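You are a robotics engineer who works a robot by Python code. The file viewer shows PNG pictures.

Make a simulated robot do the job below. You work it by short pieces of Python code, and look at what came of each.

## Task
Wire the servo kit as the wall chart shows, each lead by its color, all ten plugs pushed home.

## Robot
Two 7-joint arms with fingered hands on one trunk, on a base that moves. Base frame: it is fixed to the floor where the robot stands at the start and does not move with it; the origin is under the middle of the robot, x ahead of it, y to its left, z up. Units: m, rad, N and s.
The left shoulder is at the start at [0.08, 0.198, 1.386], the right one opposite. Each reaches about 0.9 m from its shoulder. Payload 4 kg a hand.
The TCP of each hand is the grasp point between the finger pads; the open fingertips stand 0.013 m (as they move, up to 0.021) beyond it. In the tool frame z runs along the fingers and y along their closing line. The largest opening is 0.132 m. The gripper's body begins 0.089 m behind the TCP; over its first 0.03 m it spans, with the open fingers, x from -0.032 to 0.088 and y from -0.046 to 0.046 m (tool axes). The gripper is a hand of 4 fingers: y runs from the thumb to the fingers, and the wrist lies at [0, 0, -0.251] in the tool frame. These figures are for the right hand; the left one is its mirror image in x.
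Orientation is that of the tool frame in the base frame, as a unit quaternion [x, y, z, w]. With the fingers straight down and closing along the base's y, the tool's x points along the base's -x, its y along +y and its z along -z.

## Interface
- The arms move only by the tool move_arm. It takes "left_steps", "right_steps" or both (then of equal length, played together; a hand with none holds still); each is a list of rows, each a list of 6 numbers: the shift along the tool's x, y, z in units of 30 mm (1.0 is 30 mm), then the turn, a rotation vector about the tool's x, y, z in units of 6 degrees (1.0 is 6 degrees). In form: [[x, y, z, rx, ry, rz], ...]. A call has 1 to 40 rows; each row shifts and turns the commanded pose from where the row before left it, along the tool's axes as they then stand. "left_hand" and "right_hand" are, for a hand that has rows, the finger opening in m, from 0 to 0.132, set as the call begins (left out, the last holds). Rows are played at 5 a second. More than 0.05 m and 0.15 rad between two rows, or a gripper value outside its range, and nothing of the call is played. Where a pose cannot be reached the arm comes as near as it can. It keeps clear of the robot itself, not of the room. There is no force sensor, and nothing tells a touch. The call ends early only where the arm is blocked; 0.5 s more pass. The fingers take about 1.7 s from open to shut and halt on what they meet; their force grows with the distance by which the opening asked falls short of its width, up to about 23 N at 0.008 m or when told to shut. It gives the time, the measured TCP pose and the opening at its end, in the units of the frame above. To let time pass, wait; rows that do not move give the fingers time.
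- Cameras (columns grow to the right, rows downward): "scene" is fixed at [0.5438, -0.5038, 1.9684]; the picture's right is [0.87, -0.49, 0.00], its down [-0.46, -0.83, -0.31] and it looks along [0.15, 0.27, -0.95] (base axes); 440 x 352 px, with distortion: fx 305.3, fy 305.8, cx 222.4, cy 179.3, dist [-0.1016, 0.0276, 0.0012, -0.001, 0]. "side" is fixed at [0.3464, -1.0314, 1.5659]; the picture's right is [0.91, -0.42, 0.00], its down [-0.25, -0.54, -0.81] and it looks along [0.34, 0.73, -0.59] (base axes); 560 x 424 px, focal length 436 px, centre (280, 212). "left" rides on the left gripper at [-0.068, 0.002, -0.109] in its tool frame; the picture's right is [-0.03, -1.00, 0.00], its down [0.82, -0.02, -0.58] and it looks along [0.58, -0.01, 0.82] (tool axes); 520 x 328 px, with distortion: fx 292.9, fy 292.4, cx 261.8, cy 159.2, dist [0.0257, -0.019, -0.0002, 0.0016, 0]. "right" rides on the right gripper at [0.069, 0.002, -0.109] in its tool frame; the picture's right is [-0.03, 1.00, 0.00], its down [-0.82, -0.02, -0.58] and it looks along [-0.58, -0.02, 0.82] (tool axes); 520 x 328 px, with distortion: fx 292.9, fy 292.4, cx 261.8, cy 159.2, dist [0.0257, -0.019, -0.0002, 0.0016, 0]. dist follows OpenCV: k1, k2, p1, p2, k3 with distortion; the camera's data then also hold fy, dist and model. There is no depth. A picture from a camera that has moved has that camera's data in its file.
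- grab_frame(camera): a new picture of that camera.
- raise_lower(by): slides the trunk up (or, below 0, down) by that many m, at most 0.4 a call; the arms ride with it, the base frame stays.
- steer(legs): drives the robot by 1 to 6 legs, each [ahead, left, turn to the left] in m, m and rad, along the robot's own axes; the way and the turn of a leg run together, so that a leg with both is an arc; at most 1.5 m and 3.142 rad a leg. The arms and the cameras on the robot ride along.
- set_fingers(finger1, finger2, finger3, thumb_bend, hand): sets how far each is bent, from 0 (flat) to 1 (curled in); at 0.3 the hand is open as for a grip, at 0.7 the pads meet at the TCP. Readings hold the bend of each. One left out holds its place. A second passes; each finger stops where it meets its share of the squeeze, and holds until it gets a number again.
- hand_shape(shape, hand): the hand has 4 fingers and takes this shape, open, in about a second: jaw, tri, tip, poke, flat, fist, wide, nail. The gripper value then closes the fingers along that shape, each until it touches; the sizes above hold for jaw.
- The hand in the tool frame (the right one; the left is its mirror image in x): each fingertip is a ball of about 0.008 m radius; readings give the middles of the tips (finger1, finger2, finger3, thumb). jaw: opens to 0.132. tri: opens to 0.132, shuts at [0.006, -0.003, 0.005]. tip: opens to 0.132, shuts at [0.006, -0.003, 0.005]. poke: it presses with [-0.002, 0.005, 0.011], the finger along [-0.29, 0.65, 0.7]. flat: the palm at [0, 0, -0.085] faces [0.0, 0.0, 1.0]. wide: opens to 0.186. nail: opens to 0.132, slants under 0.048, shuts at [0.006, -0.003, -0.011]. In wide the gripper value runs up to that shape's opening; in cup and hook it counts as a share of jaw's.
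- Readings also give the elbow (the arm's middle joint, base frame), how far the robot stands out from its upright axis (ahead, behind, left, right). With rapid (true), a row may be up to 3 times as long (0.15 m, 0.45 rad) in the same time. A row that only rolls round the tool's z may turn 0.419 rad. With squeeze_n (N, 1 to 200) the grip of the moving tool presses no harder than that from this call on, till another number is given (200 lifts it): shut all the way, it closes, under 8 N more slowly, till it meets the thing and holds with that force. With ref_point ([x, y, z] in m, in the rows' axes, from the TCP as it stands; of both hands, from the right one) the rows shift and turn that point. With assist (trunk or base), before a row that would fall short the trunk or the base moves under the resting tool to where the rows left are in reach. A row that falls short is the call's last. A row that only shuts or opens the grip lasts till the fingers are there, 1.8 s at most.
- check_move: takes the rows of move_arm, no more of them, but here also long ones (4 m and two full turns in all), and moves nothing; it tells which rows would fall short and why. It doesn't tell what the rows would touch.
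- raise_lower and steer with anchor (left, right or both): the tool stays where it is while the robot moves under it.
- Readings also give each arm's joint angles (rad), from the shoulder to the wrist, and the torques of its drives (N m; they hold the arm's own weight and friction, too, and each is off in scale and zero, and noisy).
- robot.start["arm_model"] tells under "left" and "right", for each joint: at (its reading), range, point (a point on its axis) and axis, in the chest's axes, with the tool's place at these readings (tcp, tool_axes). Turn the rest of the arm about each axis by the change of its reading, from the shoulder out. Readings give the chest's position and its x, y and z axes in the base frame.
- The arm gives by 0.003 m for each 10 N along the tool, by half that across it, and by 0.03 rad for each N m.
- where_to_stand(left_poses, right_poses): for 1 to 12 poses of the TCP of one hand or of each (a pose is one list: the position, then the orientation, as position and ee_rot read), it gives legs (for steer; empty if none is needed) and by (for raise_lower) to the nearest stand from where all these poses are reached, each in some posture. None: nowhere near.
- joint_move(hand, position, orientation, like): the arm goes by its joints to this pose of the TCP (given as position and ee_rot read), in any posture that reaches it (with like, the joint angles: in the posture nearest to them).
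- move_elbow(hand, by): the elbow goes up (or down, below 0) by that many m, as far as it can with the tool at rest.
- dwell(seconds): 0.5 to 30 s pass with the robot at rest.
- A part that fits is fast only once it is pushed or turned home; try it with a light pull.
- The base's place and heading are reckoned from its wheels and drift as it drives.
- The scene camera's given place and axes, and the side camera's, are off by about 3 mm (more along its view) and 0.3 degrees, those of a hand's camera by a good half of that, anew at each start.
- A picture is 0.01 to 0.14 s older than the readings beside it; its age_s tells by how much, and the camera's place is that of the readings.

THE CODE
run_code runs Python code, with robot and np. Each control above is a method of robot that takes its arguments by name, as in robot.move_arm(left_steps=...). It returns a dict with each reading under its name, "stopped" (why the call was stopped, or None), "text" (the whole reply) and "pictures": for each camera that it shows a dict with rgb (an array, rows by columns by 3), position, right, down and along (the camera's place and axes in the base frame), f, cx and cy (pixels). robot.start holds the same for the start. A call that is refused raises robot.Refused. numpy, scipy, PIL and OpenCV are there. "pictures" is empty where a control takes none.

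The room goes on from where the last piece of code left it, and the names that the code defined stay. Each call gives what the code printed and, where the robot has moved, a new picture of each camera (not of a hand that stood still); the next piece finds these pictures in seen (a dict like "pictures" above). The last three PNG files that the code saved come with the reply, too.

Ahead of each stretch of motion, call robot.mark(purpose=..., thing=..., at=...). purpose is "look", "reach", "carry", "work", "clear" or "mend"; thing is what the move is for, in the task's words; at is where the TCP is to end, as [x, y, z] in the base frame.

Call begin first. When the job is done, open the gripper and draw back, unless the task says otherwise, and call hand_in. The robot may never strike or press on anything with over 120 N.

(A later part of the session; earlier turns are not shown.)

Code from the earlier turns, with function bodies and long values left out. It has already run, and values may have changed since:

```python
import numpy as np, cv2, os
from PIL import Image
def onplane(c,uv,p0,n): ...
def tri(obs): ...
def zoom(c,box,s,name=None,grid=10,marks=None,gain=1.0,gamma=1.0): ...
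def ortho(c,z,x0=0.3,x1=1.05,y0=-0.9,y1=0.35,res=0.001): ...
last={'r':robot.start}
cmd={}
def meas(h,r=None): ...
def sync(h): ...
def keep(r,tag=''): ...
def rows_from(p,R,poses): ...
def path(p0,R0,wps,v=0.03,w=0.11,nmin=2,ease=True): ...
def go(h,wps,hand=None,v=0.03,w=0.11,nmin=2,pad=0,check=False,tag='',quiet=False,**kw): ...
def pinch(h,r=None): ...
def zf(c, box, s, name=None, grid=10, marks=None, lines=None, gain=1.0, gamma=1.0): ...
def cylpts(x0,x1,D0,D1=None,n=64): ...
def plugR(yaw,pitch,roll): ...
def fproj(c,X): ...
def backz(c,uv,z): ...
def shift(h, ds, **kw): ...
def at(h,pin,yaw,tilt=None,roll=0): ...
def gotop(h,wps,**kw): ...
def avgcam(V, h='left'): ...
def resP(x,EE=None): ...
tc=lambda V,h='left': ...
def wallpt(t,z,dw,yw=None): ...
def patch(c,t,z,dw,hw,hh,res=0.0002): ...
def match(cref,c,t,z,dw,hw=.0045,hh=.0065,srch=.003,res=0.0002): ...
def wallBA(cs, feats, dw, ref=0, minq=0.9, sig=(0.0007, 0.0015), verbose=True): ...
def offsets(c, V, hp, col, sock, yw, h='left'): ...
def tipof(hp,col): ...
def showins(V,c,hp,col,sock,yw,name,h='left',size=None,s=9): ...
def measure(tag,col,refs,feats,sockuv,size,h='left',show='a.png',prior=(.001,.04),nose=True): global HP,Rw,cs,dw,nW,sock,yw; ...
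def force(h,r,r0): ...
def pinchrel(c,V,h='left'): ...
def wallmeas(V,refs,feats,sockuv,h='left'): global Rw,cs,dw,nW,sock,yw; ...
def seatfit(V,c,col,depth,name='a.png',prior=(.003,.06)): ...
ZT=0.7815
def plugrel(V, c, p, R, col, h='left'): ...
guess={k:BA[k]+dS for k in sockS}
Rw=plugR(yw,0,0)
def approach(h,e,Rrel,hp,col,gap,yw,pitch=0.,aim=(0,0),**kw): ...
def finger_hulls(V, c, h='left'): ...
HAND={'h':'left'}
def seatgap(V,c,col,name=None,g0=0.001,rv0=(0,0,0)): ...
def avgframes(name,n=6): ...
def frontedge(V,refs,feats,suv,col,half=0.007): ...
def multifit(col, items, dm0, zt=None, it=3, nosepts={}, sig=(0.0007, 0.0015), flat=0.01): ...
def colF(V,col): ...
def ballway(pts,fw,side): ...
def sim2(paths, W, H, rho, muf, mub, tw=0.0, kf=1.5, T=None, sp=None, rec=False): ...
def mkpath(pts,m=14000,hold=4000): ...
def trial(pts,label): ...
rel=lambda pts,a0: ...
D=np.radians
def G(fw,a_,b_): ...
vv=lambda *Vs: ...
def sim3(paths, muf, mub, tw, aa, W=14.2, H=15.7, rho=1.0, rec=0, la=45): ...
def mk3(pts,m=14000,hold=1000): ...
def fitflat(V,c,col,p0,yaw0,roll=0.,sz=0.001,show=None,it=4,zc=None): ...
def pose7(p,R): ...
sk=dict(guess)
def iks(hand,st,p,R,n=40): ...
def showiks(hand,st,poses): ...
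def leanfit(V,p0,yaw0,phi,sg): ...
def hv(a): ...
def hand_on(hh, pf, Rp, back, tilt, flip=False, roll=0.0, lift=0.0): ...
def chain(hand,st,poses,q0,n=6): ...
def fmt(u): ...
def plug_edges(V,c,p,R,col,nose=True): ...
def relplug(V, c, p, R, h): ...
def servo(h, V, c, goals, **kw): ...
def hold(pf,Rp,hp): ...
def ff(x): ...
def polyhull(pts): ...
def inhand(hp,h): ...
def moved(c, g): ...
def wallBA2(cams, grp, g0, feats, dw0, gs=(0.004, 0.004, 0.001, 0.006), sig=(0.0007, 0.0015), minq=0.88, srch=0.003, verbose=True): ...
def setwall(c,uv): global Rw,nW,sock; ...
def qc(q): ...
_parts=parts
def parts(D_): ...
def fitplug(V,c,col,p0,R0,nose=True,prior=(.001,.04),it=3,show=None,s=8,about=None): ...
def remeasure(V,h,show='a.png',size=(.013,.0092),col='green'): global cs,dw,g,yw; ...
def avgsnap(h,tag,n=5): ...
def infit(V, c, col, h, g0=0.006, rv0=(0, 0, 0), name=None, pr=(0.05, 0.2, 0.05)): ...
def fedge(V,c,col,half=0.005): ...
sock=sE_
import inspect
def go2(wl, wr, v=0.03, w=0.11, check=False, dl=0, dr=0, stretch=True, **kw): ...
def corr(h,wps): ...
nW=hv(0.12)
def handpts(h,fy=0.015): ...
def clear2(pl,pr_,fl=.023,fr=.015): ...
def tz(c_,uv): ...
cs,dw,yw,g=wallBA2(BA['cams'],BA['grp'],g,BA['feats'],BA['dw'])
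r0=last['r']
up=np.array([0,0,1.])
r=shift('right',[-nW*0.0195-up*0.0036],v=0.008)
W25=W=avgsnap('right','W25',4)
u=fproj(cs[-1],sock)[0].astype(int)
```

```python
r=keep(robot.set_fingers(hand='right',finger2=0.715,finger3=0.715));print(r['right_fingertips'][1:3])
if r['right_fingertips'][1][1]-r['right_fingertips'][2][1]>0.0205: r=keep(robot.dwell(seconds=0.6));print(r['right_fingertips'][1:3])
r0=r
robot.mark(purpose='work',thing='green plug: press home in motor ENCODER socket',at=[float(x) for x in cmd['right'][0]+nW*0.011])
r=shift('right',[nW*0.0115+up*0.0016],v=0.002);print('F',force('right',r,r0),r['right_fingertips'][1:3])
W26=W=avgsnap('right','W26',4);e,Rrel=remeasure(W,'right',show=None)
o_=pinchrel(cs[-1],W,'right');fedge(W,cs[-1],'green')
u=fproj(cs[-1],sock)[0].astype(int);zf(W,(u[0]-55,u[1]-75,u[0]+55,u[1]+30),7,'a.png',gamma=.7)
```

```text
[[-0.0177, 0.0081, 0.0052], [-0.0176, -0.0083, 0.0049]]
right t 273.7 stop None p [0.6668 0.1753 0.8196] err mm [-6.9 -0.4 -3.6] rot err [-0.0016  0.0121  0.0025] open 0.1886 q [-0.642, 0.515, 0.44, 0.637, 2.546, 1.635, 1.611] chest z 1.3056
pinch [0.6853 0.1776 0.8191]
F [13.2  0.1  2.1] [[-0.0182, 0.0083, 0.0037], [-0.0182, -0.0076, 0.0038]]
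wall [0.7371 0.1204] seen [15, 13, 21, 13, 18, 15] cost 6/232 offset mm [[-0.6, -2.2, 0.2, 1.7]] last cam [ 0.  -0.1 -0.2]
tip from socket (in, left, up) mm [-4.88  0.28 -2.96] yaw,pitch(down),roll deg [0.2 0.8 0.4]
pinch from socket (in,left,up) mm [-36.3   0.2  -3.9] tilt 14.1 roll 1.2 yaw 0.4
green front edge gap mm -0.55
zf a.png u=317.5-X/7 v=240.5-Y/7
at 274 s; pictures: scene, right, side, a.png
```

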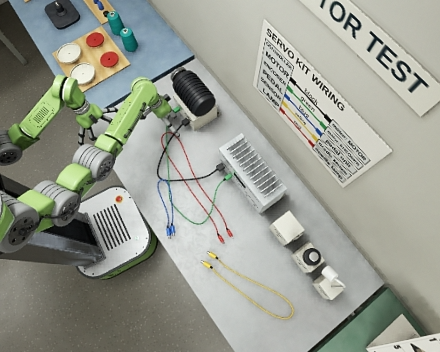

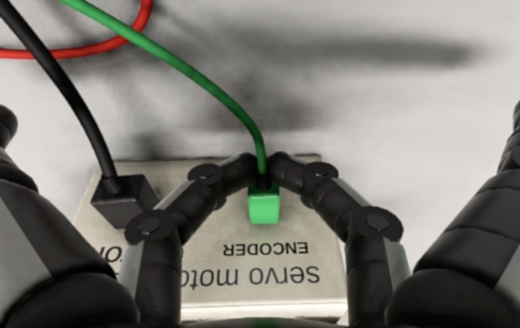

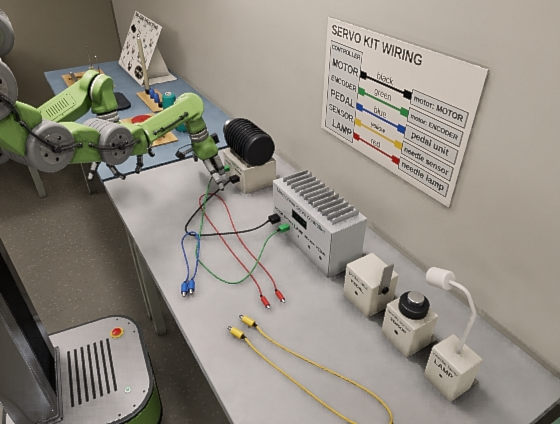

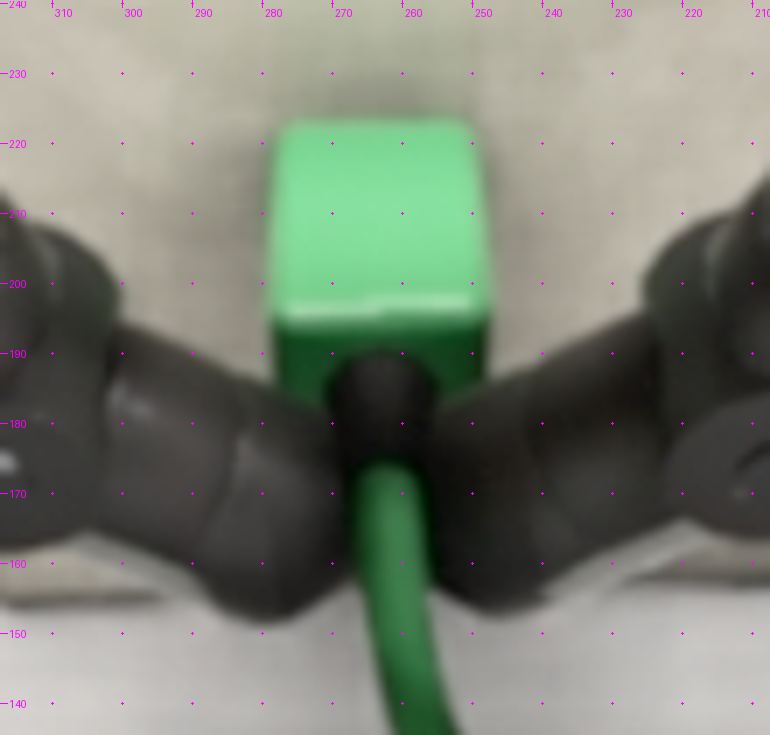

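```python
robot.mark(purpose='work',thing='green plug: light pull to check it',at=[float(x) for x in cmd['right'][0]-nW*0.0095])
r=shift('right',[-nW*0.0095-up*0.0016],v=0.003);print('F',force('right',r,r0),r['right_fingertips'][1:3])
W27=W=avgsnap('right','W27',4);e,Rrel=remeasure(W,'right',show=None)
o_=pinchrel(cs[-1],W,'right');g_=fedge(W,cs[-1],'green')
if g_<0.0005:
    robot.mark(purpose='clear',thing='green plug in motor ENCODER socket',at=[float(x) for x in cmd['right'][0]])
    r=keep(robot.set_fingers(hand='right',finger2=0.62,finger3=0.63));print(r['right_fingertips'][1:3])
    W28=W=avgsnap('right','W28',4);e,Rrel=remeasure(W,'right',show=None);fedge(W,cs[-1],'green')
u=fproj(cs[-1],sock)[0].astype(int);zf(W,(u[0]-55,u[1]-75,u[0]+55,u[1]+30),7,'b.png',gamma=.7)
S=avgframes('scene');Sd=avgframes('side')
a=ortho(S,ZT+0.007,0.35,0.85,-0.8,0.25,0.001);b=ortho(Sd,ZT+0.007,0.35,0.85,-0.8,0.25,0.001)
Image.fromarray(np.vstack([np.array(a),np.array(b)])).save('a.png')
```

```text
right t 275.4 stop None p [0.6639 0.1743 0.8211] err mm [-0.4 -0.3 -0.5] rot err [0.0028 0.0004 0.0048] open 0.1886 q [-0.648, 0.471, 0.469, 0.674, 2.534, 1.651, 1.607] chest z 1.3078
pinch [0.6824 0.1767 0.8209]
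F [-3.1 -0.4  1.1] [[-0.0179, 0.0094, 0.0059], [-0.0185, -0.008, 0.0056]]
wall [0.737  0.1207] seen [15, 13, 20, 13, 18, 15] cost 7/230 offset mm [[0.1, -1.9, 0.4, 2.5]] last cam [0.3 0.1 0. ]
tip from socket (in, left, up) mm [-6.62 -0.04 -0.41] yaw,pitch(down),roll deg [0.3 0.1 0.5]
pinch from socket (in,left,up) mm [-38.1  -0.2  -1.7] tilt 14.8 roll 1.3 yaw 0.5
green front edge gap mm -0.66
[[-0.018, 0.021, 0.0051], [-0.0183, -0.0189, 0.0057]]
wall [0.7371 0.1203] seen [15, 13, 20, 13, 18, 16] cost 6/232 offset mm [[-0.5, -1.9, 0.5, 2.4]] last cam [-0.2  0.1 -0. ]
tip from socket (in, left, up) mm [-7.11 -0.21 -0.87] yaw,pitch(down),roll deg [0.3 0.2 0.5]
green front edge gap mm -0.63
zf b.png u=318.5-X/7 v=239.5-Y/7
at 276 s; pictures: scene, side, b.png, a.png
```

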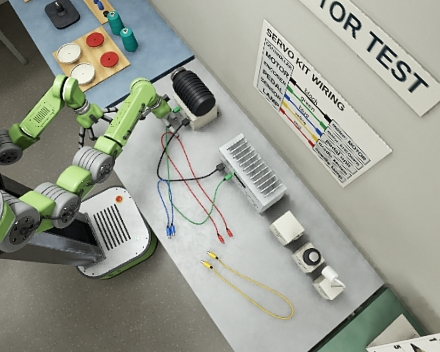

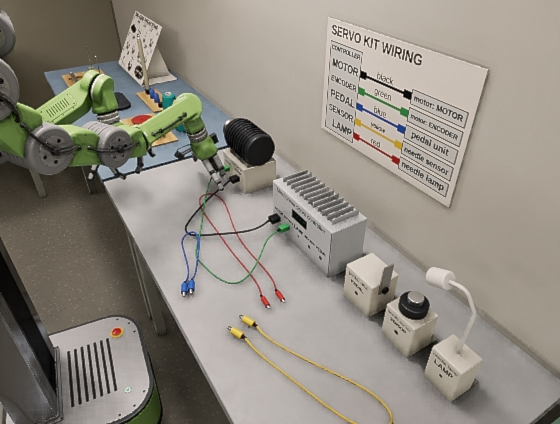

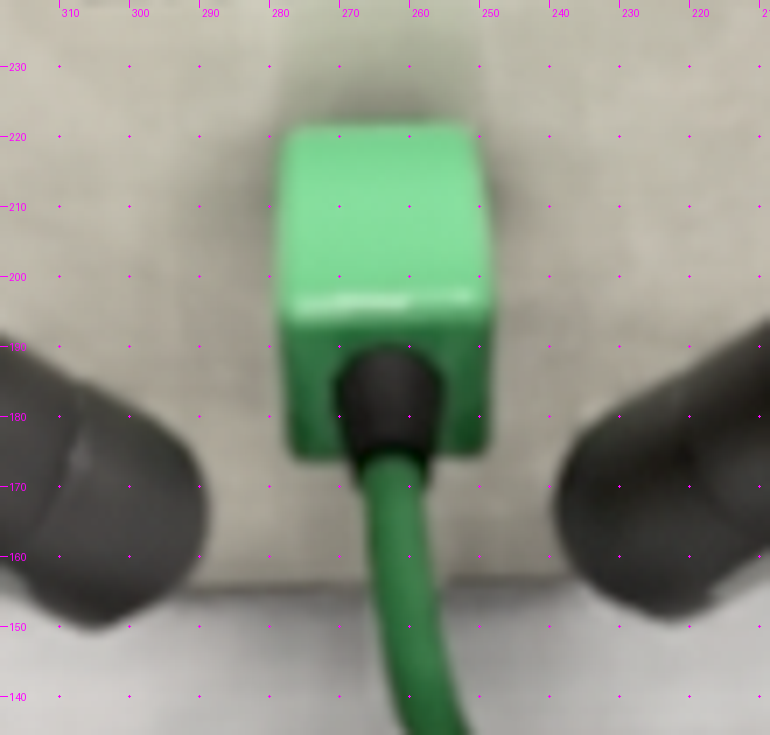

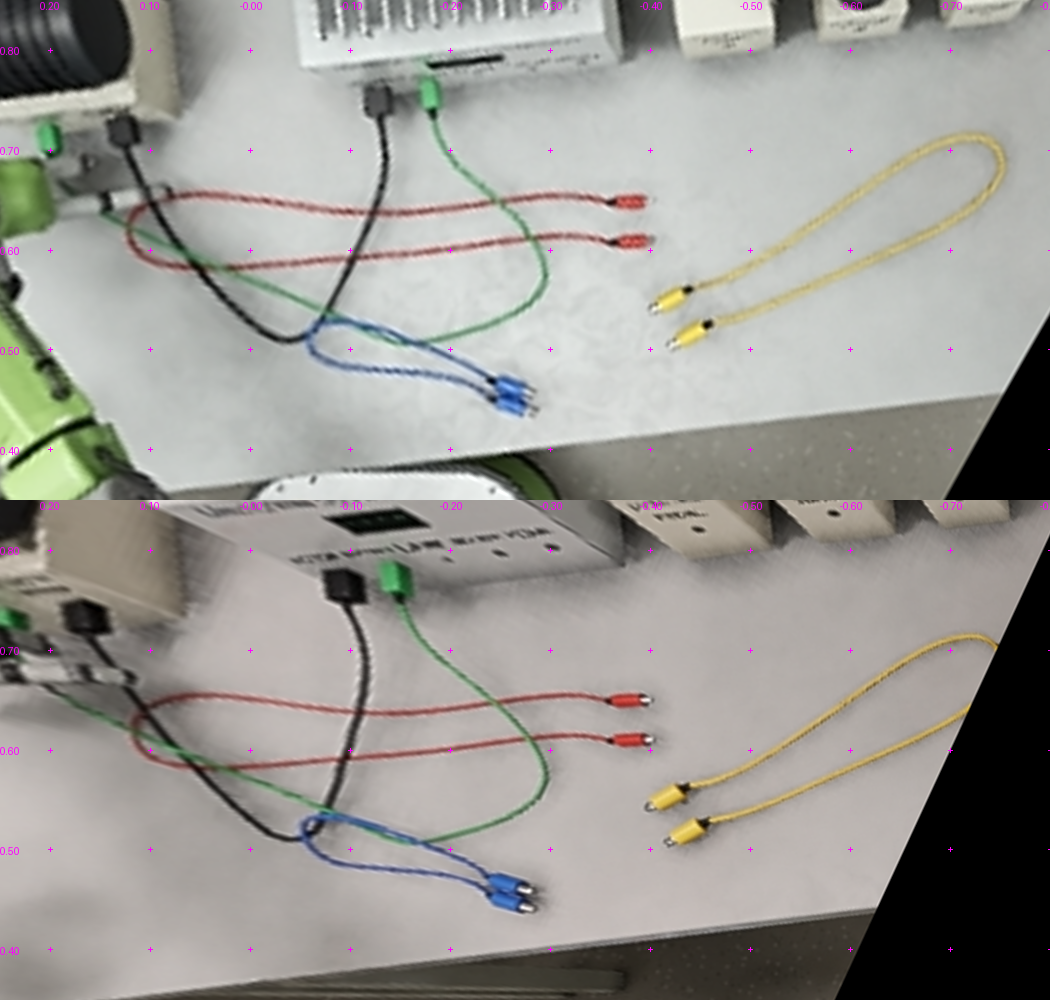

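```python
zoom(S,(255,195,365,315),8,'a.png',gamma=1.2);zoom(Sd,(335,240,500,410),6,'b.png',gamma=1.0)
```

```text
at 276 s; pictures: a.png, b.png
```

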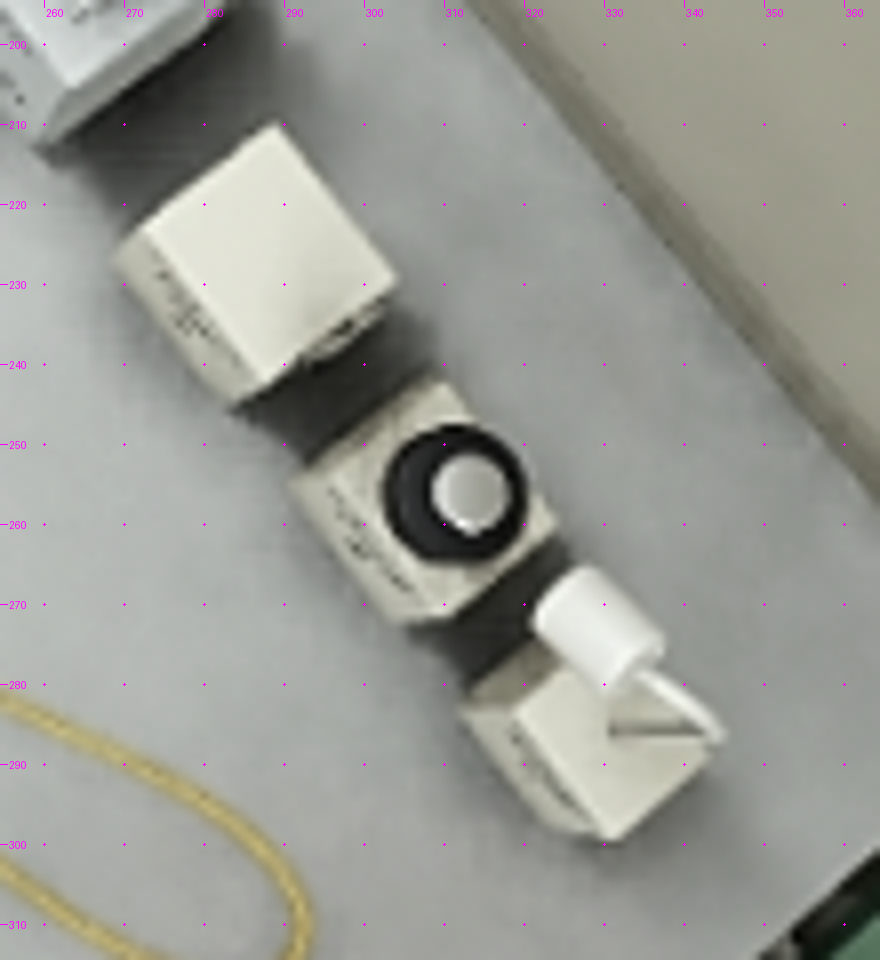

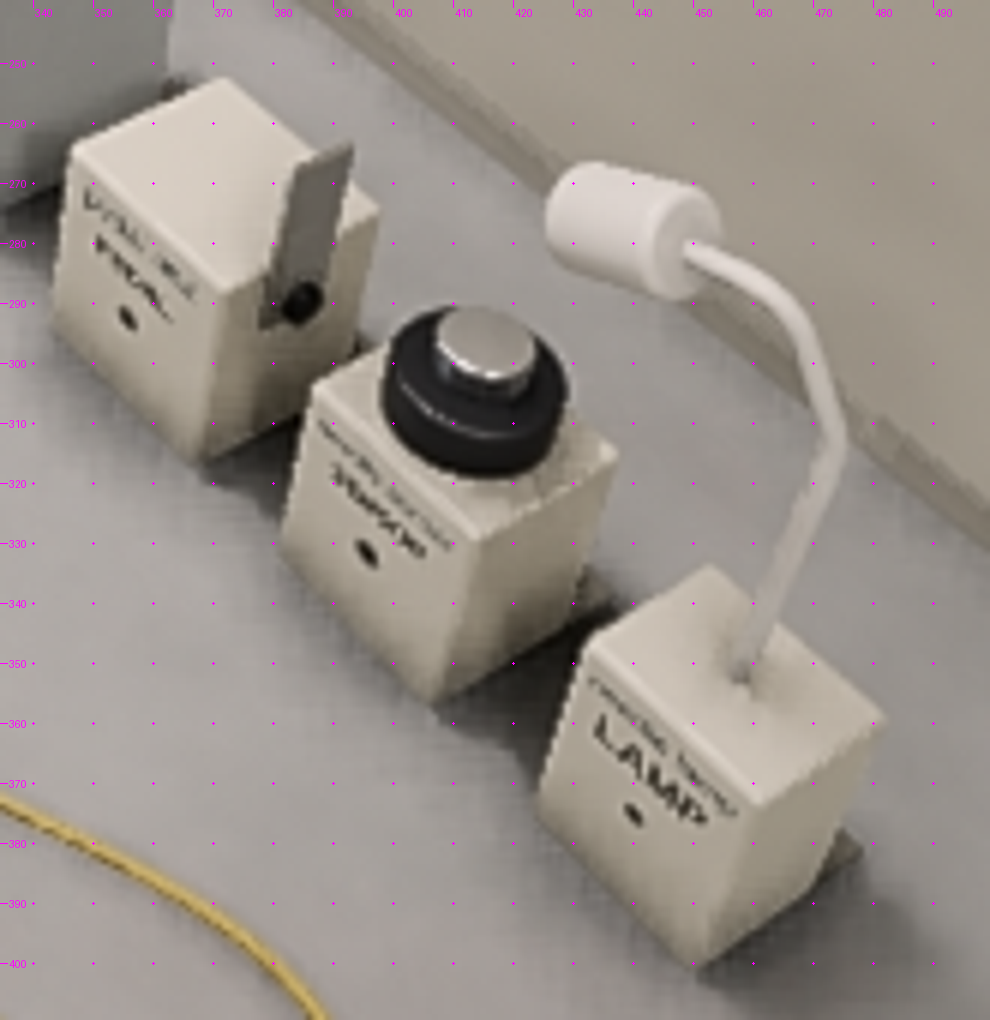

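```python
X,_e=tri([(S,(329,273)),(Sd,(440,277.5))]);print('lamp head',X,_e,'behind wall',X@nW-dw)
X,_e=tri([(S,(313.2,256)),(Sd,(415.6,296.5))]);print('knob',X,_e,X@nW-dw)
X,_e=tri([(S,(331,299.5)),(Sd,(460.5,373.5))]);print('lamp box corner',X,_e,X@nW-dw)
X,_e=tri([(S,(287.5,242)),(Sd,(372,288))]);print('ped box corner',X,_e,X@nW-dw)
for nm,uv in [('ped',(355.7,292.6)),('sen',(395.5,331.7)),('lamp',(440,375.2))]: print(nm,onplane(Sd,uv,nW*dw,nW))
SK=dict(cLAMP=wallpt(-0.3275,0.8233,dw),cSEN=None);print(sk if 'sk' in globals() else None, guess)
zoom(Sd,(270,205,335,275),12,'a.png')
```

```text
lamp head [ 0.8282 -0.6588  1.0268] [array([0., 0.]), array([-0.1,  0. ])] behind wall 0.006000030478814811
knob [ 0.846  -0.603   0.9159] [array([0., 0.]), array([-0.,  0.])] 0.0304320471500652
lamp box corner [ 0.8289 -0.7588  0.8793] [array([-0.2, -0. ]), array([ 0.4, -0. ])] -0.005290459108910017
ped box corner [ 0.8038 -0.52    0.8799] [array([ 0.1, -0. ]), array([-0.2,  0. ])] -0.0014957558662920256
ped [ 0.7998 -0.4737  0.8229]
sen [ 0.8153 -0.6026  0.8223]
lamp [ 0.8298 -0.7221  0.8224]
{'mL': array([0.721 , 0.181 , 0.8235]), 'mR': array([0.7299, 0.1105, 0.8237]), 'cMOT': array([ 0.7592, -0.1376,  0.8237]), 'cENC': array([ 0.7652, -0.188 ,  0.8237]), 'cLAMP': array([ 0.7717, -0.2377,  0.8239]), 'cSEN': array([ 0.777 , -0.2868,  0.8237]), 'cPED': array([ 0.7828, -0.3369,  0.8237]), 'ped': array([ 0.7994, -0.4763,  0.8237]), 'sen': array([ 0.8147, -0.6052,  0.8237]), 'lamp': array([ 0.8288, -0.7241,  0.8237])} {'mL': array([0.7218, 0.1784, 0.8237]), 'mR': array([0.7299, 0.1105, 0.8237]), 'cMOT': array([ 0.7592, -0.1376,  0.8237]), 'cENC': array([ 0.7652, -0.188 ,  0.8237]), 'cLAMP': array([ 0.7717, -0.2377,  0.8239]), 'cSEN': array([ 0.777 , -0.2868,  0.8237]), 'cPED': array([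 0.7828, -0.3369,  0.8237]), 'ped': array([ 0.7994, -0.4763,  0.8237]), 'sen': array([ 0.8147, -0.6052,  0.8237]), 'lamp': array([ 0.8288, -0.7241,  0.8237])}
at 276 s; pictures: a.png
```

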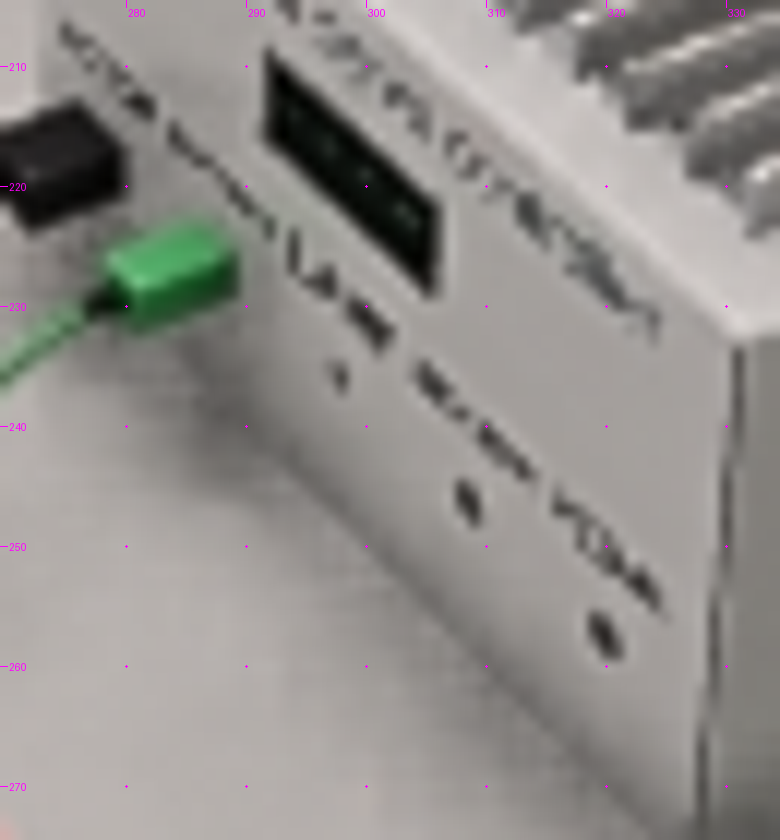

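```python
SK={k:np.array(v) for k,v in guess.items()}
def pk(h_,xy,hd,t=12,lift=0.): return hand_on(h_,np.r_[xy,0.79],plugR(D(hd),0,0),.018,D(t),lift=lift)
def ins(h_,nm,b=.018,t=12): return hand_on(h_,SK[nm],plugR(0.12,0,0),b,D(t))
PL=dict(B1=((0.443,-0.275),-108),B2=((0.459,-0.273),-105),R1=((0.609,-0.395),-88),R2=((0.649,-0.393),-88),Y1=((0.513,-0.425),118),Y2=((0.547,-0.41),118))
def evalseq(h_,st,seq,q0):
    poses=[];nm=[]
    for a,b in seq: poses+=[pk(h_,*PL[a]),ins(h_,b,.05),ins(h_,b)];nm+=[a,b+'-',b]
    o_=chain(h_,st,poses,q0);return [(n,)+u for n,u in zip(nm,o_)]
qL=last['r']['left_joint angles'];qR=last['r']['right_joint angles']
def show(h_,st,seq,q0):
    for n,q,e,m,s,P_ in evalseq(h_,st,seq,q0):
        if not n.endswith('-'): print('  ',h_[0],'%-6s'%n,np.round(q,2),'e %.3f m %.2f s %.3f'%(e,m,s),'elbow',np.round(P_[3],2))
for st in [(0.13,-0.33,0.0,1.28),(0.13,-0.33,0.0,1.22),(0.15,-0.30,0.,1.25)]:
    print(st)
    show('left',st,[('B2','cPED'),('B1','ped'),('R2','cLAMP')],qL)
    show('right',st,[('Y2','cSEN'),('Y1','sen'),('R1','lamp')],[0.06,0.31,0.22,1.28,2.6,1.86,-0.8])
print(last['r']['stands out'],last['r']['trunk travel left (down, up)'])
```

```text
(0.13, -0.33, 0.0, 1.28)
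   l B2     [-0.2  -0.55  0.74  1.69  2.44  2.41 -0.91] e 0.000 m 0.42 s 0.084 elbow [ 0.06  0.2  -0.3 ]
   l cPED   [-0.42  0.55  0.18  1.07  2.38  1.98  1.44] e 0.000 m 0.48 s 0.100 elbow [ 0.29  0.11 -0.24]
   l B1     [-0.22 -0.58  0.72  1.74  2.43  2.43 -0.96] e 0.000 m 0.43 s 0.081 elbow [ 0.05  0.21 -0.3 ]
   l ped    [-0.62  1.2  -0.19  0.37  2.57  1.46  1.92] e 0.004 m 0.27 s 0.006 elbow [ 0.34  0.02 -0.12]
   l R2     [-0.38  0.33  0.16  1.34  2.57  2.18 -0.31] e 0.000 m 0.29 s 0.116 elbow [ 0.23  0.14 -0.29]
   l cLAMP  [-0.24  0.38  0.24  1.27  2.35  2.1   1.2 ] e 0.000 m 0.51 s 0.119 elbow [ 0.26  0.15 -0.27]
   r Y2     [-0.1  -0.32  0.97  1.13  2.46  2.36 -1.22] e 0.000 m 0.40 s 0.107 elbow [ 0.15 -0.19 -0.27]
   r cSEN   [-0.44  0.56  0.15  1.09  2.44  1.96  1.25] e 0.000 m 0.43 s 0.101 elbow [ 0.28 -0.1  -0.24]
   r Y1     [-0.07 -0.46  0.98  1.27  2.43  2.4  -1.28] e 0.000 m 0.43 s 0.098 elbow [ 0.12 -0.19 -0.28]
   r sen    [0.17 0.55 0.13 1.14 2.55 1.98 0.64] e 0.000 m 0.31 s 0.106 elbow [ 0.3  -0.23 -0.25]
   r R1     [-0.51  0.19  0.37  1.28  1.97  2.49  2.58] e 0.000 m 0.37 s 0.091 elbow [ 0.21 -0.12 -0.29]
   r lamp   [0.37 0.77 0.05 0.86 2.67 1.81 0.51] e 0.000 m 0.19 s 0.073 elbow [ 0.32 -0.29 -0.21]
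(0.13, -0.33, 0.0, 1.22)
   l B2     [-0.2  -0.77  1.17  1.54  2.35  2.54 -1.  ] e 0.000 m 0.32 s 0.080 elbow [ 0.06  0.2  -0.26]
   l cPED   [-0.42  0.4   0.65  0.81  2.33  2.08  1.38] e 0.000 m 0.54 s 0.104 elbow [ 0.29  0.11 -0.2 ]
   l B1     [-0.22 -0.81  1.16  1.58  2.34  2.56 -1.04] e 0.000 m 0.31 s 0.078 elbow [ 0.05  0.2  -0.26]
   l ped    [-0.62  1.05 -0.01  0.6   2.44  1.8   1.75] e 0.000 m 0.42 s 0.039 elbow [ 0.33  0.02 -0.14]
   l R2     [-0.38  0.19  0.58  1.18  2.46  2.36 -0.4 ] e 0.000 m 0.40 s 0.110 elbow [ 0.24  0.14 -0.26]
   l cLAMP  [-0.24  0.16  0.88  0.88  2.33  2.13  1.18] e 0.000 m 0.53 s 0.120 elbow [ 0.26  0.15 -0.22]
   r Y2     [-0.1  -0.45  1.32  0.98  2.38  2.48 -1.3 ] e 0.000 m 0.34 s 0.098 elbow [ 0.16 -0.19 -0.23]
   r cSEN   [-0.44  0.42  0.59  0.87  2.37  2.08  1.17] e 0.000 m 0.49 s 0.106 elbow [ 0.29 -0.1  -0.21]
   r Y1     [-0.07 -0.6   1.34  1.12  2.34  2.54 -1.37] e 0.000 m 0.31 s 0.091 elbow [ 0.12 -0.19 -0.24]
   r sen    [0.17 0.42 0.54 0.96 2.47 2.13 0.56] e 0.000 m 0.39 s 0.111 elbow [ 0.3  -0.24 -0.22]
   r R1     [-0.51 -0.05  1.02  0.87  1.95  2.52  2.55] e 0.000 m 0.35 s 0.109 elbow [ 0.21 -0.12 -0.23]
   r lamp   [0.37 0.73 0.2  0.91 2.56 2.03 0.42] e 0.000 m 0.30 s 0.085 elbow [ 0.33 -0.29 -0.2 ]
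(0.15, -0.3, 0.0, 1.25)
   l B2     [-0.33 -0.66  0.89  1.7   2.4   2.47 -0.82] e 0.000 m 0.40 s 0.080 elbow [ 0.05  0.21 -0.29]
   l cPED   [-0.49  0.43  0.48  0.94  2.33  2.06  1.46] e 0.000 m 0.53 s 0.106 elbow [ 0.28  0.09 -0.23]
   l B1     [-0.35 -0.69  0.89  1.74  2.4   2.47 -0.85] e 0.000 m 0.39 s 0.078 elbow [ 0.04  0.21 -0.29]
   l ped    [-0.67  1.15 -0.11  0.46  2.51  1.62  1.9 ] e 0.000 m 0.34 s 0.019 elbow [ 0.33  0.   -0.12]
   l R2     [-0.45  0.27  0.3   1.35  2.5   2.29 -0.29] e 0.000 m 0.36 s 0.109 elbow [ 0.23  0.13 -0.28]
   l cLAMP  [-0.31  0.18  0.65  1.08  2.31  2.15  1.23] e 0.000 m 0.56 s 0.127 elbow [ 0.25  0.14 -0.25]
   r Y2     [-0.02 -0.51  1.22  1.09  2.41  2.43 -1.35] e 0.000 m 0.43 s 0.099 elbow [ 0.13 -0.2  -0.25]
   r cSEN   [-0.41  0.3   0.56  1.03  2.37  2.09  1.13] e 0.000 m 0.49 s 0.120 elbow [ 0.26 -0.12 -0.24]
   r Y1     [ 0.02 -0.65  1.23  1.23  2.37  2.48 -1.42] e 0.000 m 0.39 s 0.092 elbow [ 0.1  -0.2  -0.25]
   r sen    [0.24 0.41 0.39 1.1  2.49 2.11 0.51] e 0.000 m 0.37 s 0.116 elbow [ 0.28 -0.25 -0.24]
   r R1     [-0.47 -0.15  0.92  1.06  1.96  2.49  2.53] e 0.000 m 0.37 s 0.103 elbow [ 0.18 -0.14 -0.26]
   r lamp   [0.44 0.72 0.12 0.95 2.61 1.97 0.38] e 0.000 m 0.26 s 0.085 elbow [ 0.31 -0.31 -0.21]
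[0.607, 0.275, 0.277, 0.292] [-0.72, 0.12]
at 276 s; pictures: none, as the robot has not moved
```

```python
r=last['r'];cp=np.array(r['chest position'])
def test(h_,stc,wps,start=None):
    off=cp-np.array(stc);w=[(p_+off,R_) for p_,R_ in wps]
    ps=path(*cmd[h_],w,v=0.14,w=0.42,ease=False);t=robot.check_move(**{h_+'_steps':rows_from(*cmd[h_],ps)})['text'];print('  ',h_,len(ps),t.split('\n')[0][:330])
for stc in [(0.13,-0.35,1.25),(0.12,-0.36,1.24),(0.14,-0.34,1.26)]:
    print(stc)
    test('left',stc,[pk('left',*PL['R1'],lift=.04),pk('left',*PL['R1']),ins('left','cLAMP',.06),ins('left','cLAMP')])
    test('left',stc,[pk('left',*PL['R1'],lift=.04),pk('left',*PL['B2'],lift=.04),pk('left',*PL['B1']),pk('left',*PL['B1'],lift=.05),ins('left','ped',.06),ins('left','ped')])
    test('right',stc,[at('right',[0.6,-0.3,0.92],0,D(12)),at('right',[0.6,-0.62,0.9],D(-70),D(12)),pk('right',*PL['R2']),ins('right','lamp',.06,15),ins('right','lamp',.018,15),pk('right',*PL['Y2']),ins('right','cSEN')])
```

```text
(0.13, -0.35, 1.25)
   left 7 left hand would fall short: row 1, 2, 3, 4, 5, 6, 7 (row 1: the arm would meet the other arm; short by 0.065 m and 0.07 rad; the last pose is in reach with the trunk moved by -0.15 m; with assist the robot looks for a place from which the rows are in reach)
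   left 10 left hand would fall short: row 1, 2, 3, 6, 7, 8, 9, 10 (row 1: the arm would meet the other arm; short by 0.077 m and 0.087 rad; another posture of the arm reaches the last pose; with assist the robot looks for a place from which the rows are in reach)
   right 21 every row is in reach
(0.12, -0.36, 1.24)
   left 7 left hand would fall short: row 1, 2, 3, 4, 5, 6, 7 (row 1: the arm would meet the other arm; short by 0.066 m and 0.07 rad; the last pose is in reach with the trunk moved by -0.15 m; with assist the robot looks for a place from which the rows are in reach)
   left 10 left hand would fall short: row 1, 2, 3, 6, 7, 8, 9, 10 (row 1: the arm would meet the other arm; short by 0.077 m and 0.087 rad; another posture of the arm reaches the last pose; with assist the robot looks for a place from which the rows are in reach)
   right 21 every row is in reach
(0.14, -0.34, 1.26)
   left 7 left hand would fall short: row 1, 2, 3, 4, 5, 6, 7 (row 1: the arm would meet the other arm; short by 0.065 m and 0.07 rad; the last pose is in reach with the trunk moved by -0.15 m; with assist the robot looks for a place from which the rows are in reach)
   left 10 left hand would fall short: row 1, 2, 3, 6, 7, 8, 9, 10 (row 1: the arm would meet the other arm; short by 0.077 m and 0.087 rad; another posture of the arm reaches the last pose; with assist the robot looks for a place from which the rows are in reach)
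   right 21 every row is in reach
at 276 s; pictures: scene, side
```

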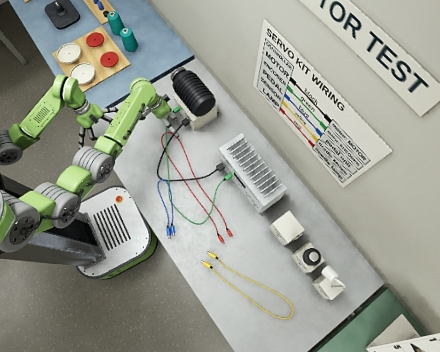

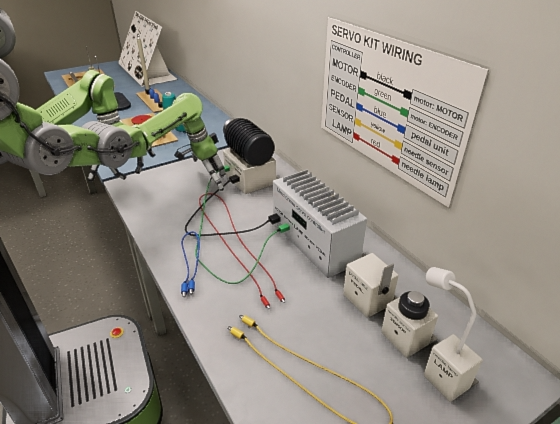

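```python
p,R=meas('right')
wr=[(p-R[:,2]*0.055,R),at('right',[0.61,0.04,0.935],D(-22),D(13)),at('right',[0.592,-0.22,0.95],D(-80),D(12))]
ps=path(p,R,wr,0.035,0.11);print(clear2([meas('left')]*len(ps),ps,fr=.021))
go('right',corr('right',wr),v=0.035,check=True)
robot.mark(purpose='clear',thing='right hand off the green plug, toward the red lead',at=[float(x) for x in wr[-1][0]])
r=gotop('right',wr,v=0.035)
cp=np.array(r['chest position'])
for stc in [(0.13,-0.35,1.25),(0.12,-0.36,1.24),(0.14,-0.36,1.25)]:
    print(stc)
    test('left',stc,[pk('left',*PL['R1'],lift=.04),pk('left',*PL['R1']),ins('left','cLAMP',.06),ins('left','cLAMP')])
    test('left',stc,[pk('left',*PL['R1'],lift=.04),pk('left',*PL['B2'],lift=.04),pk('left',*PL['B1']),pk('left',*PL['B1'],lift=.05),ins('left','ped',.06),ins('left','ped')])
```

```text
[ 83  84  80  79  84  92 105 120 136 154 172 192 213 235 258 282 301 310]
18 rows every row is in reach
right fingertips at the last pose, as now bent (base frame): [[0.687, -0.163, 0.961], [0.612, -0.216, 0.951], [0.573, -0.223, 0.951], [0.486, -0.198, 0.961]]
right t 281.1 stop None p [ 0.5888 -0.201   0.9519] err mm [ 0.5  0.7 -0. ] rot err [-0.001   0.0002  0.0027] open 0.1886 q [-0.04, -0.257, 1.281, 1.014, 1.798, 2.656, 1.798] chest z 1.3109
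(0.13, -0.35, 1.25)
   left 7 every row is in reach
   left 10 left hand would fall short: row 9, 10 (row 9: the arm would meet the other arm; short by 0.045 m and 0.209 rad; another posture of the arm reaches the last pose; with assist the robot looks for a place from which the rows are in reach)
(0.12, -0.36, 1.24)
   left 7 every row is in reach
   left 10 left hand would fall short: row 9, 10 (row 9: the arm would meet the other arm; short by 0.032 m and 0.157 rad; another posture of the arm reaches the last pose; with assist the robot looks for a place from which the rows are in reach)
(0.14, -0.36, 1.25)
   left 7 every row is in reach
   left 10 left hand would fall short: row 9, 10 (row 9: the arm would meet the other arm; short by 0.032 m and 0.157 rad; another posture of the arm reaches the last pose; with assist the robot looks for a place from which the rows are in reach)
at 281 s; pictures: scene, right, side
```

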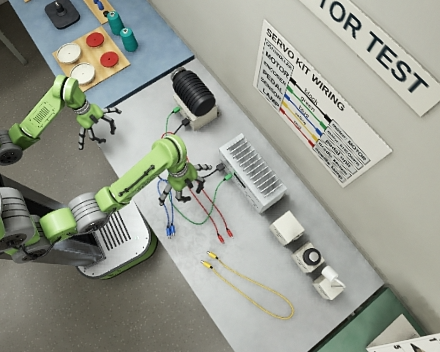

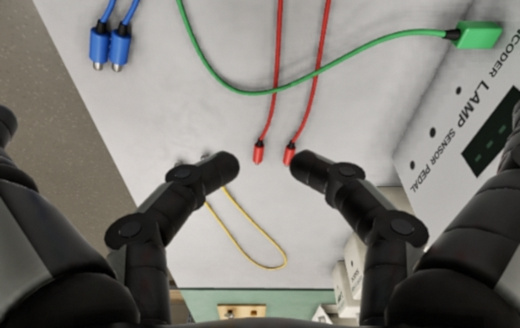

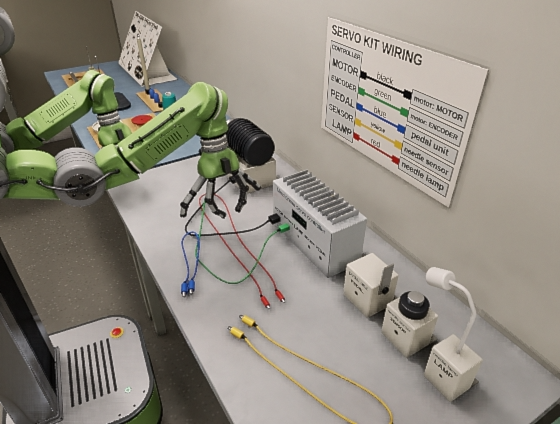

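```python
W29=W=avgsnap('right','W29',6)
a=zoom(W,(395,10,520,185),6,None,grid=0,gamma=.8);b=zoom(W,(75,0,155,85),9,None,grid=0,gamma=.8);c_=zoom(W,(240,125,310,175),9,None,grid=0,gamma=.8)
im=Image.new('RGB',(1480,1220));im.paste(a,(0,0));im.paste(b,(755,0));im.paste(c_,(755,770));im.save('a.png')
```

```text
at 281 s; pictures: a.png
```

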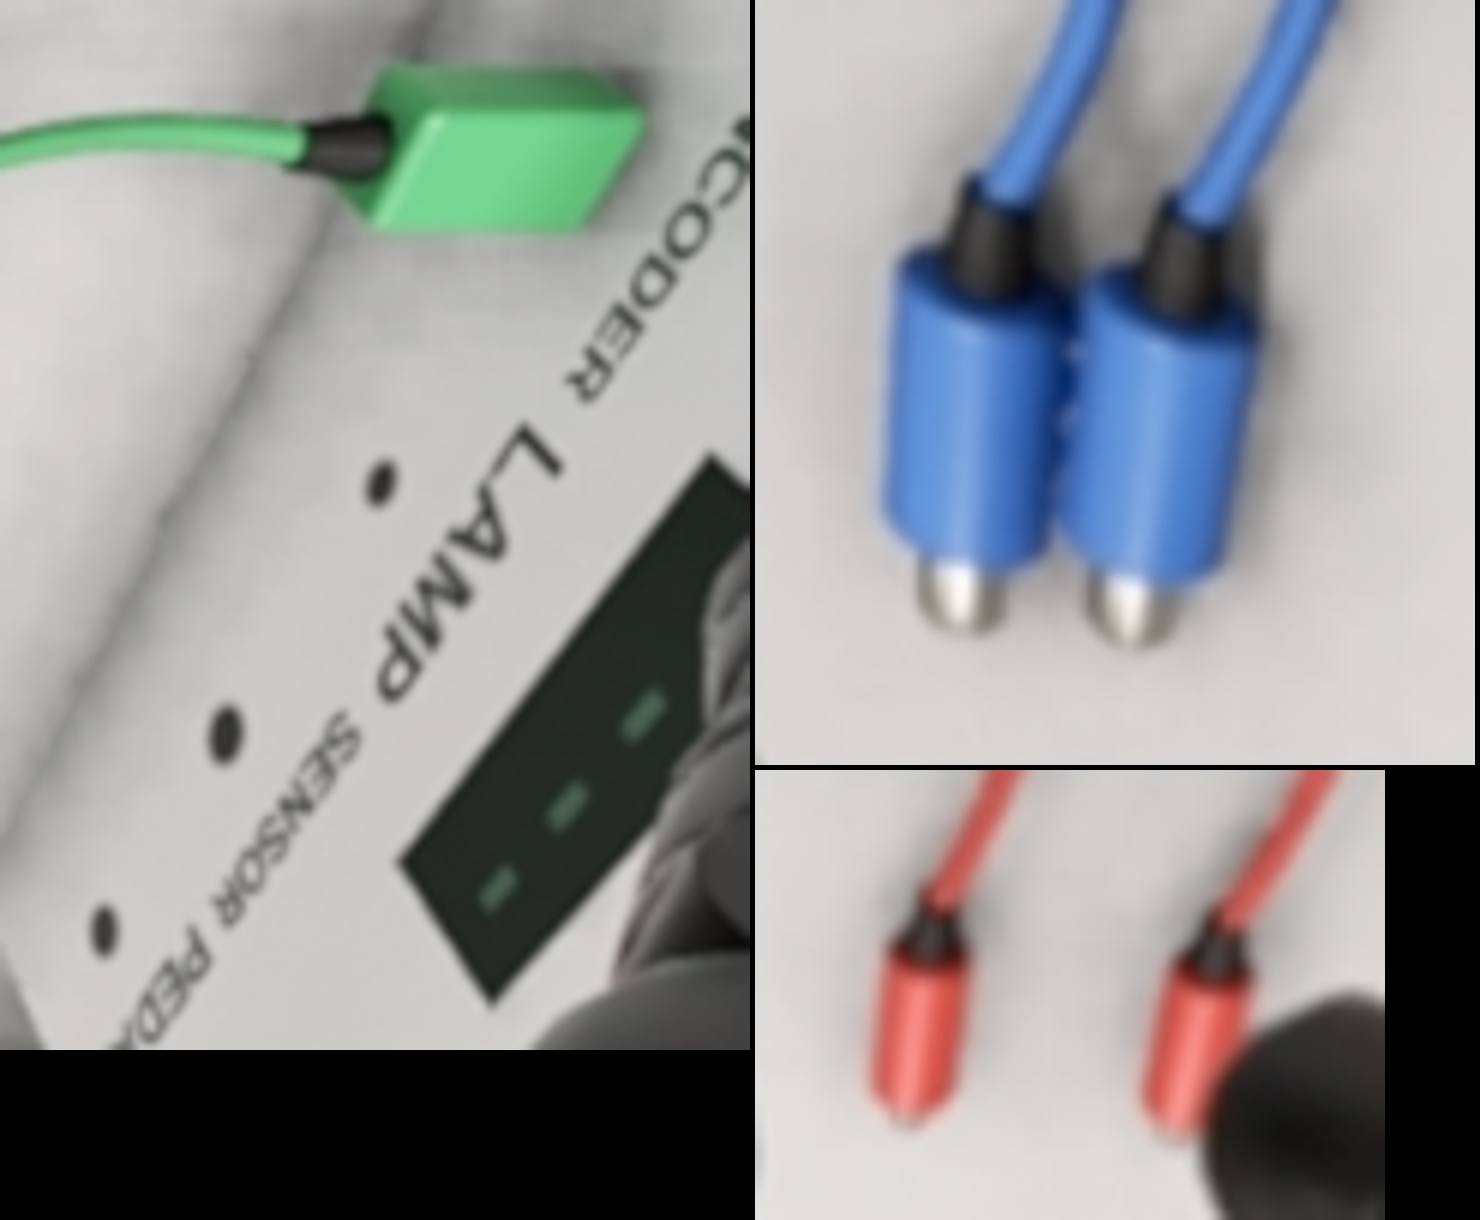

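```python
robot.mark(purpose='reach',thing='red lead: stand for the red, yellow and blue leads',at=[0.445,-0.2,0.83])
r=keep(robot.steer(legs=[[0.0395,-0.386,0.0]]));print(r['stopped'],r['robot x, y, heading'],r['chest position'])
r=keep(robot.raise_lower(by=-0.055));print(r['stopped'],r['robot x, y, heading'],r['chest position'])
sync('left');sync('right');print(pinch('left'),pinch('right'))
HAND['h']='left';V88=V=avgsnap('left','V88',5);W30=avgsnap('right','W30',5)
Image.fromarray(np.hstack([V['rgb'][::-1,::-1],W30['rgb'][::-1,::-1]])).resize((1560,492),Image.BICUBIC).save('a.png')
```

```text
None [0.1281, -0.3609, 0.004] [0.1309, -0.3597, 1.3119]
None [0.1282, -0.3611, 0.004] [0.1316, -0.3611, 1.2596]
[ 0.4502 -0.2248  0.8333] [ 0.633  -0.6138  0.898 ]
at 286 s; pictures: scene, right, left, side, a.png
```

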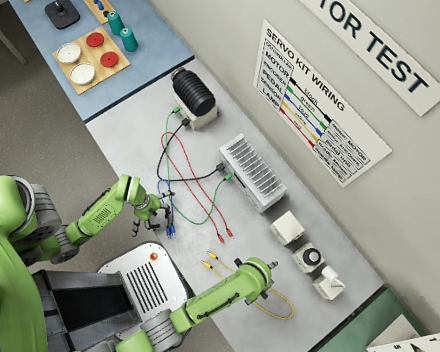

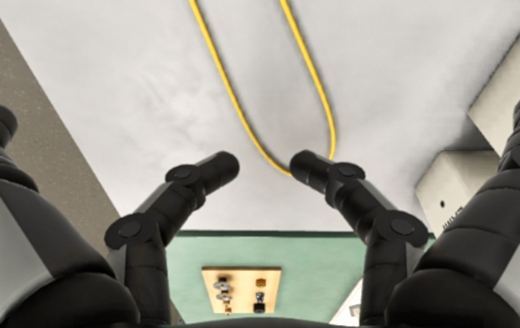

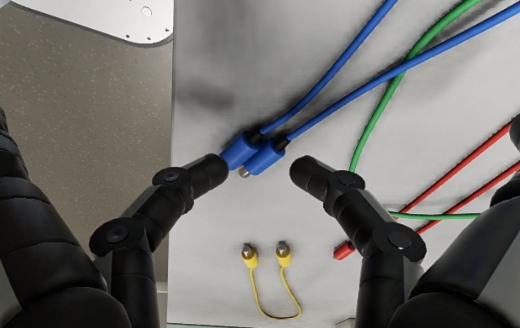

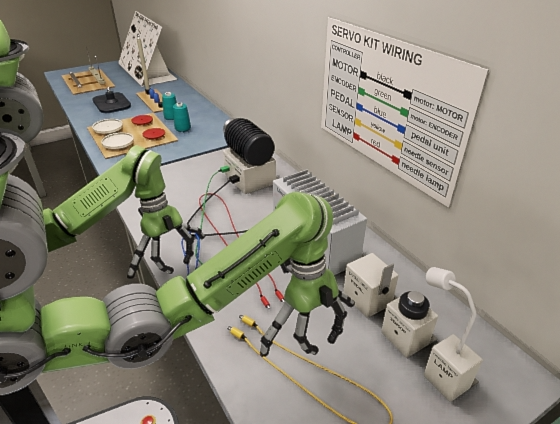

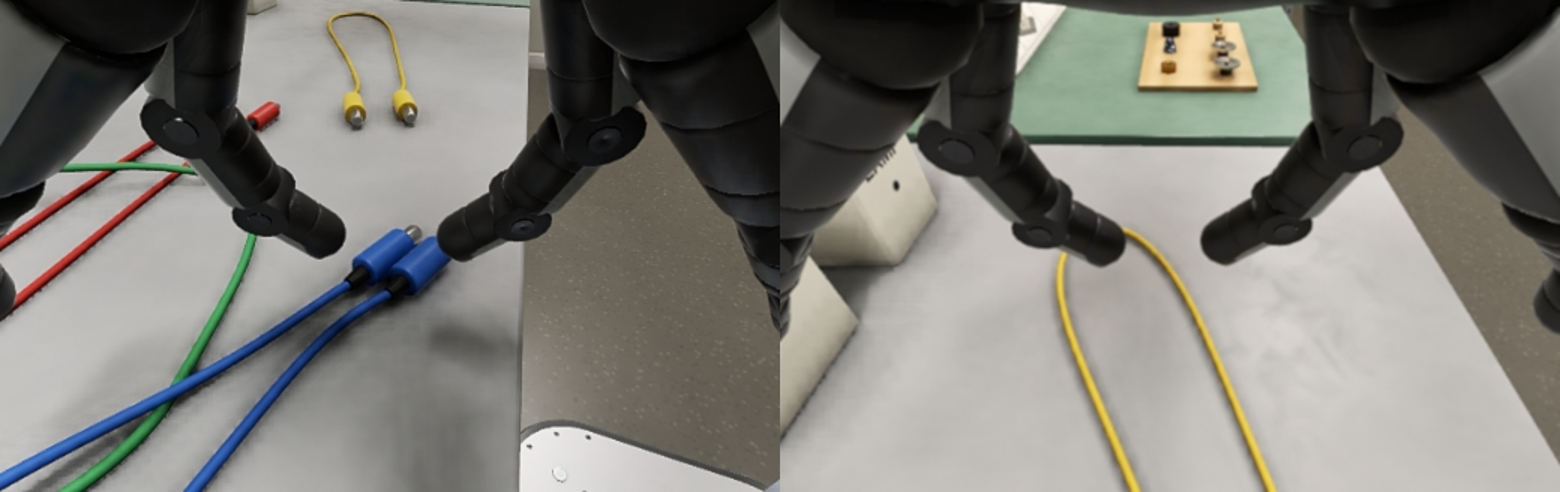

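```python
c=avgcam(V,'left')
a=zf(V,(228,232,305,275),12,None,gamma=.8);b=zf(V,(210,115,300,190),10,None,gamma=.8);c_=zf(V,(325,230,370,270),12,None,gamma=.8)
im=Image.new('RGB',(1470,1270));im.paste(a,(0,0));im.paste(b,(0,520));im.paste(c_,(930,0));im.save('a.png')
cw=avgcam(W29,'right')
for nm,uv in dict(r1rear=(259.6,147),r1front=(257,162),r2rear=(291.2,148.5),r2front=(286.6,163.5)).items(): print(nm,backz(cw,[uv],ZT+0.0065)[0])
print(backz(c,[(350,246),(338,255)],ZT+0.0065))
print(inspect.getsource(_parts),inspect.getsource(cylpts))
```

```text
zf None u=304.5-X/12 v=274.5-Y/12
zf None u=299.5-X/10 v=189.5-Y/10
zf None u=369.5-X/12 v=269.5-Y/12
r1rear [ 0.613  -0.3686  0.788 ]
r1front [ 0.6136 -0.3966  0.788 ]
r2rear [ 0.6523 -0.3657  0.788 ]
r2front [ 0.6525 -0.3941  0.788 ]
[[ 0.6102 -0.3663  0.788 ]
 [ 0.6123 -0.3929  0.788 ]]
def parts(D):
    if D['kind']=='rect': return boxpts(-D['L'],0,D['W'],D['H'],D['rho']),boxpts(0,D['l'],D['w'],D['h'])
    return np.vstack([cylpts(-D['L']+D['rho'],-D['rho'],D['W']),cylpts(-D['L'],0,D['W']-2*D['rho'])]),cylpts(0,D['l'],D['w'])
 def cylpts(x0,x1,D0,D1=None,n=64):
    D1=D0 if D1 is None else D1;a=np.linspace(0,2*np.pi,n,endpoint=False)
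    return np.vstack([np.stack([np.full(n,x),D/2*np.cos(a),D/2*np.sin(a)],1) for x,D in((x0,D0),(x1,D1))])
at 286 s; pictures: a.png
```

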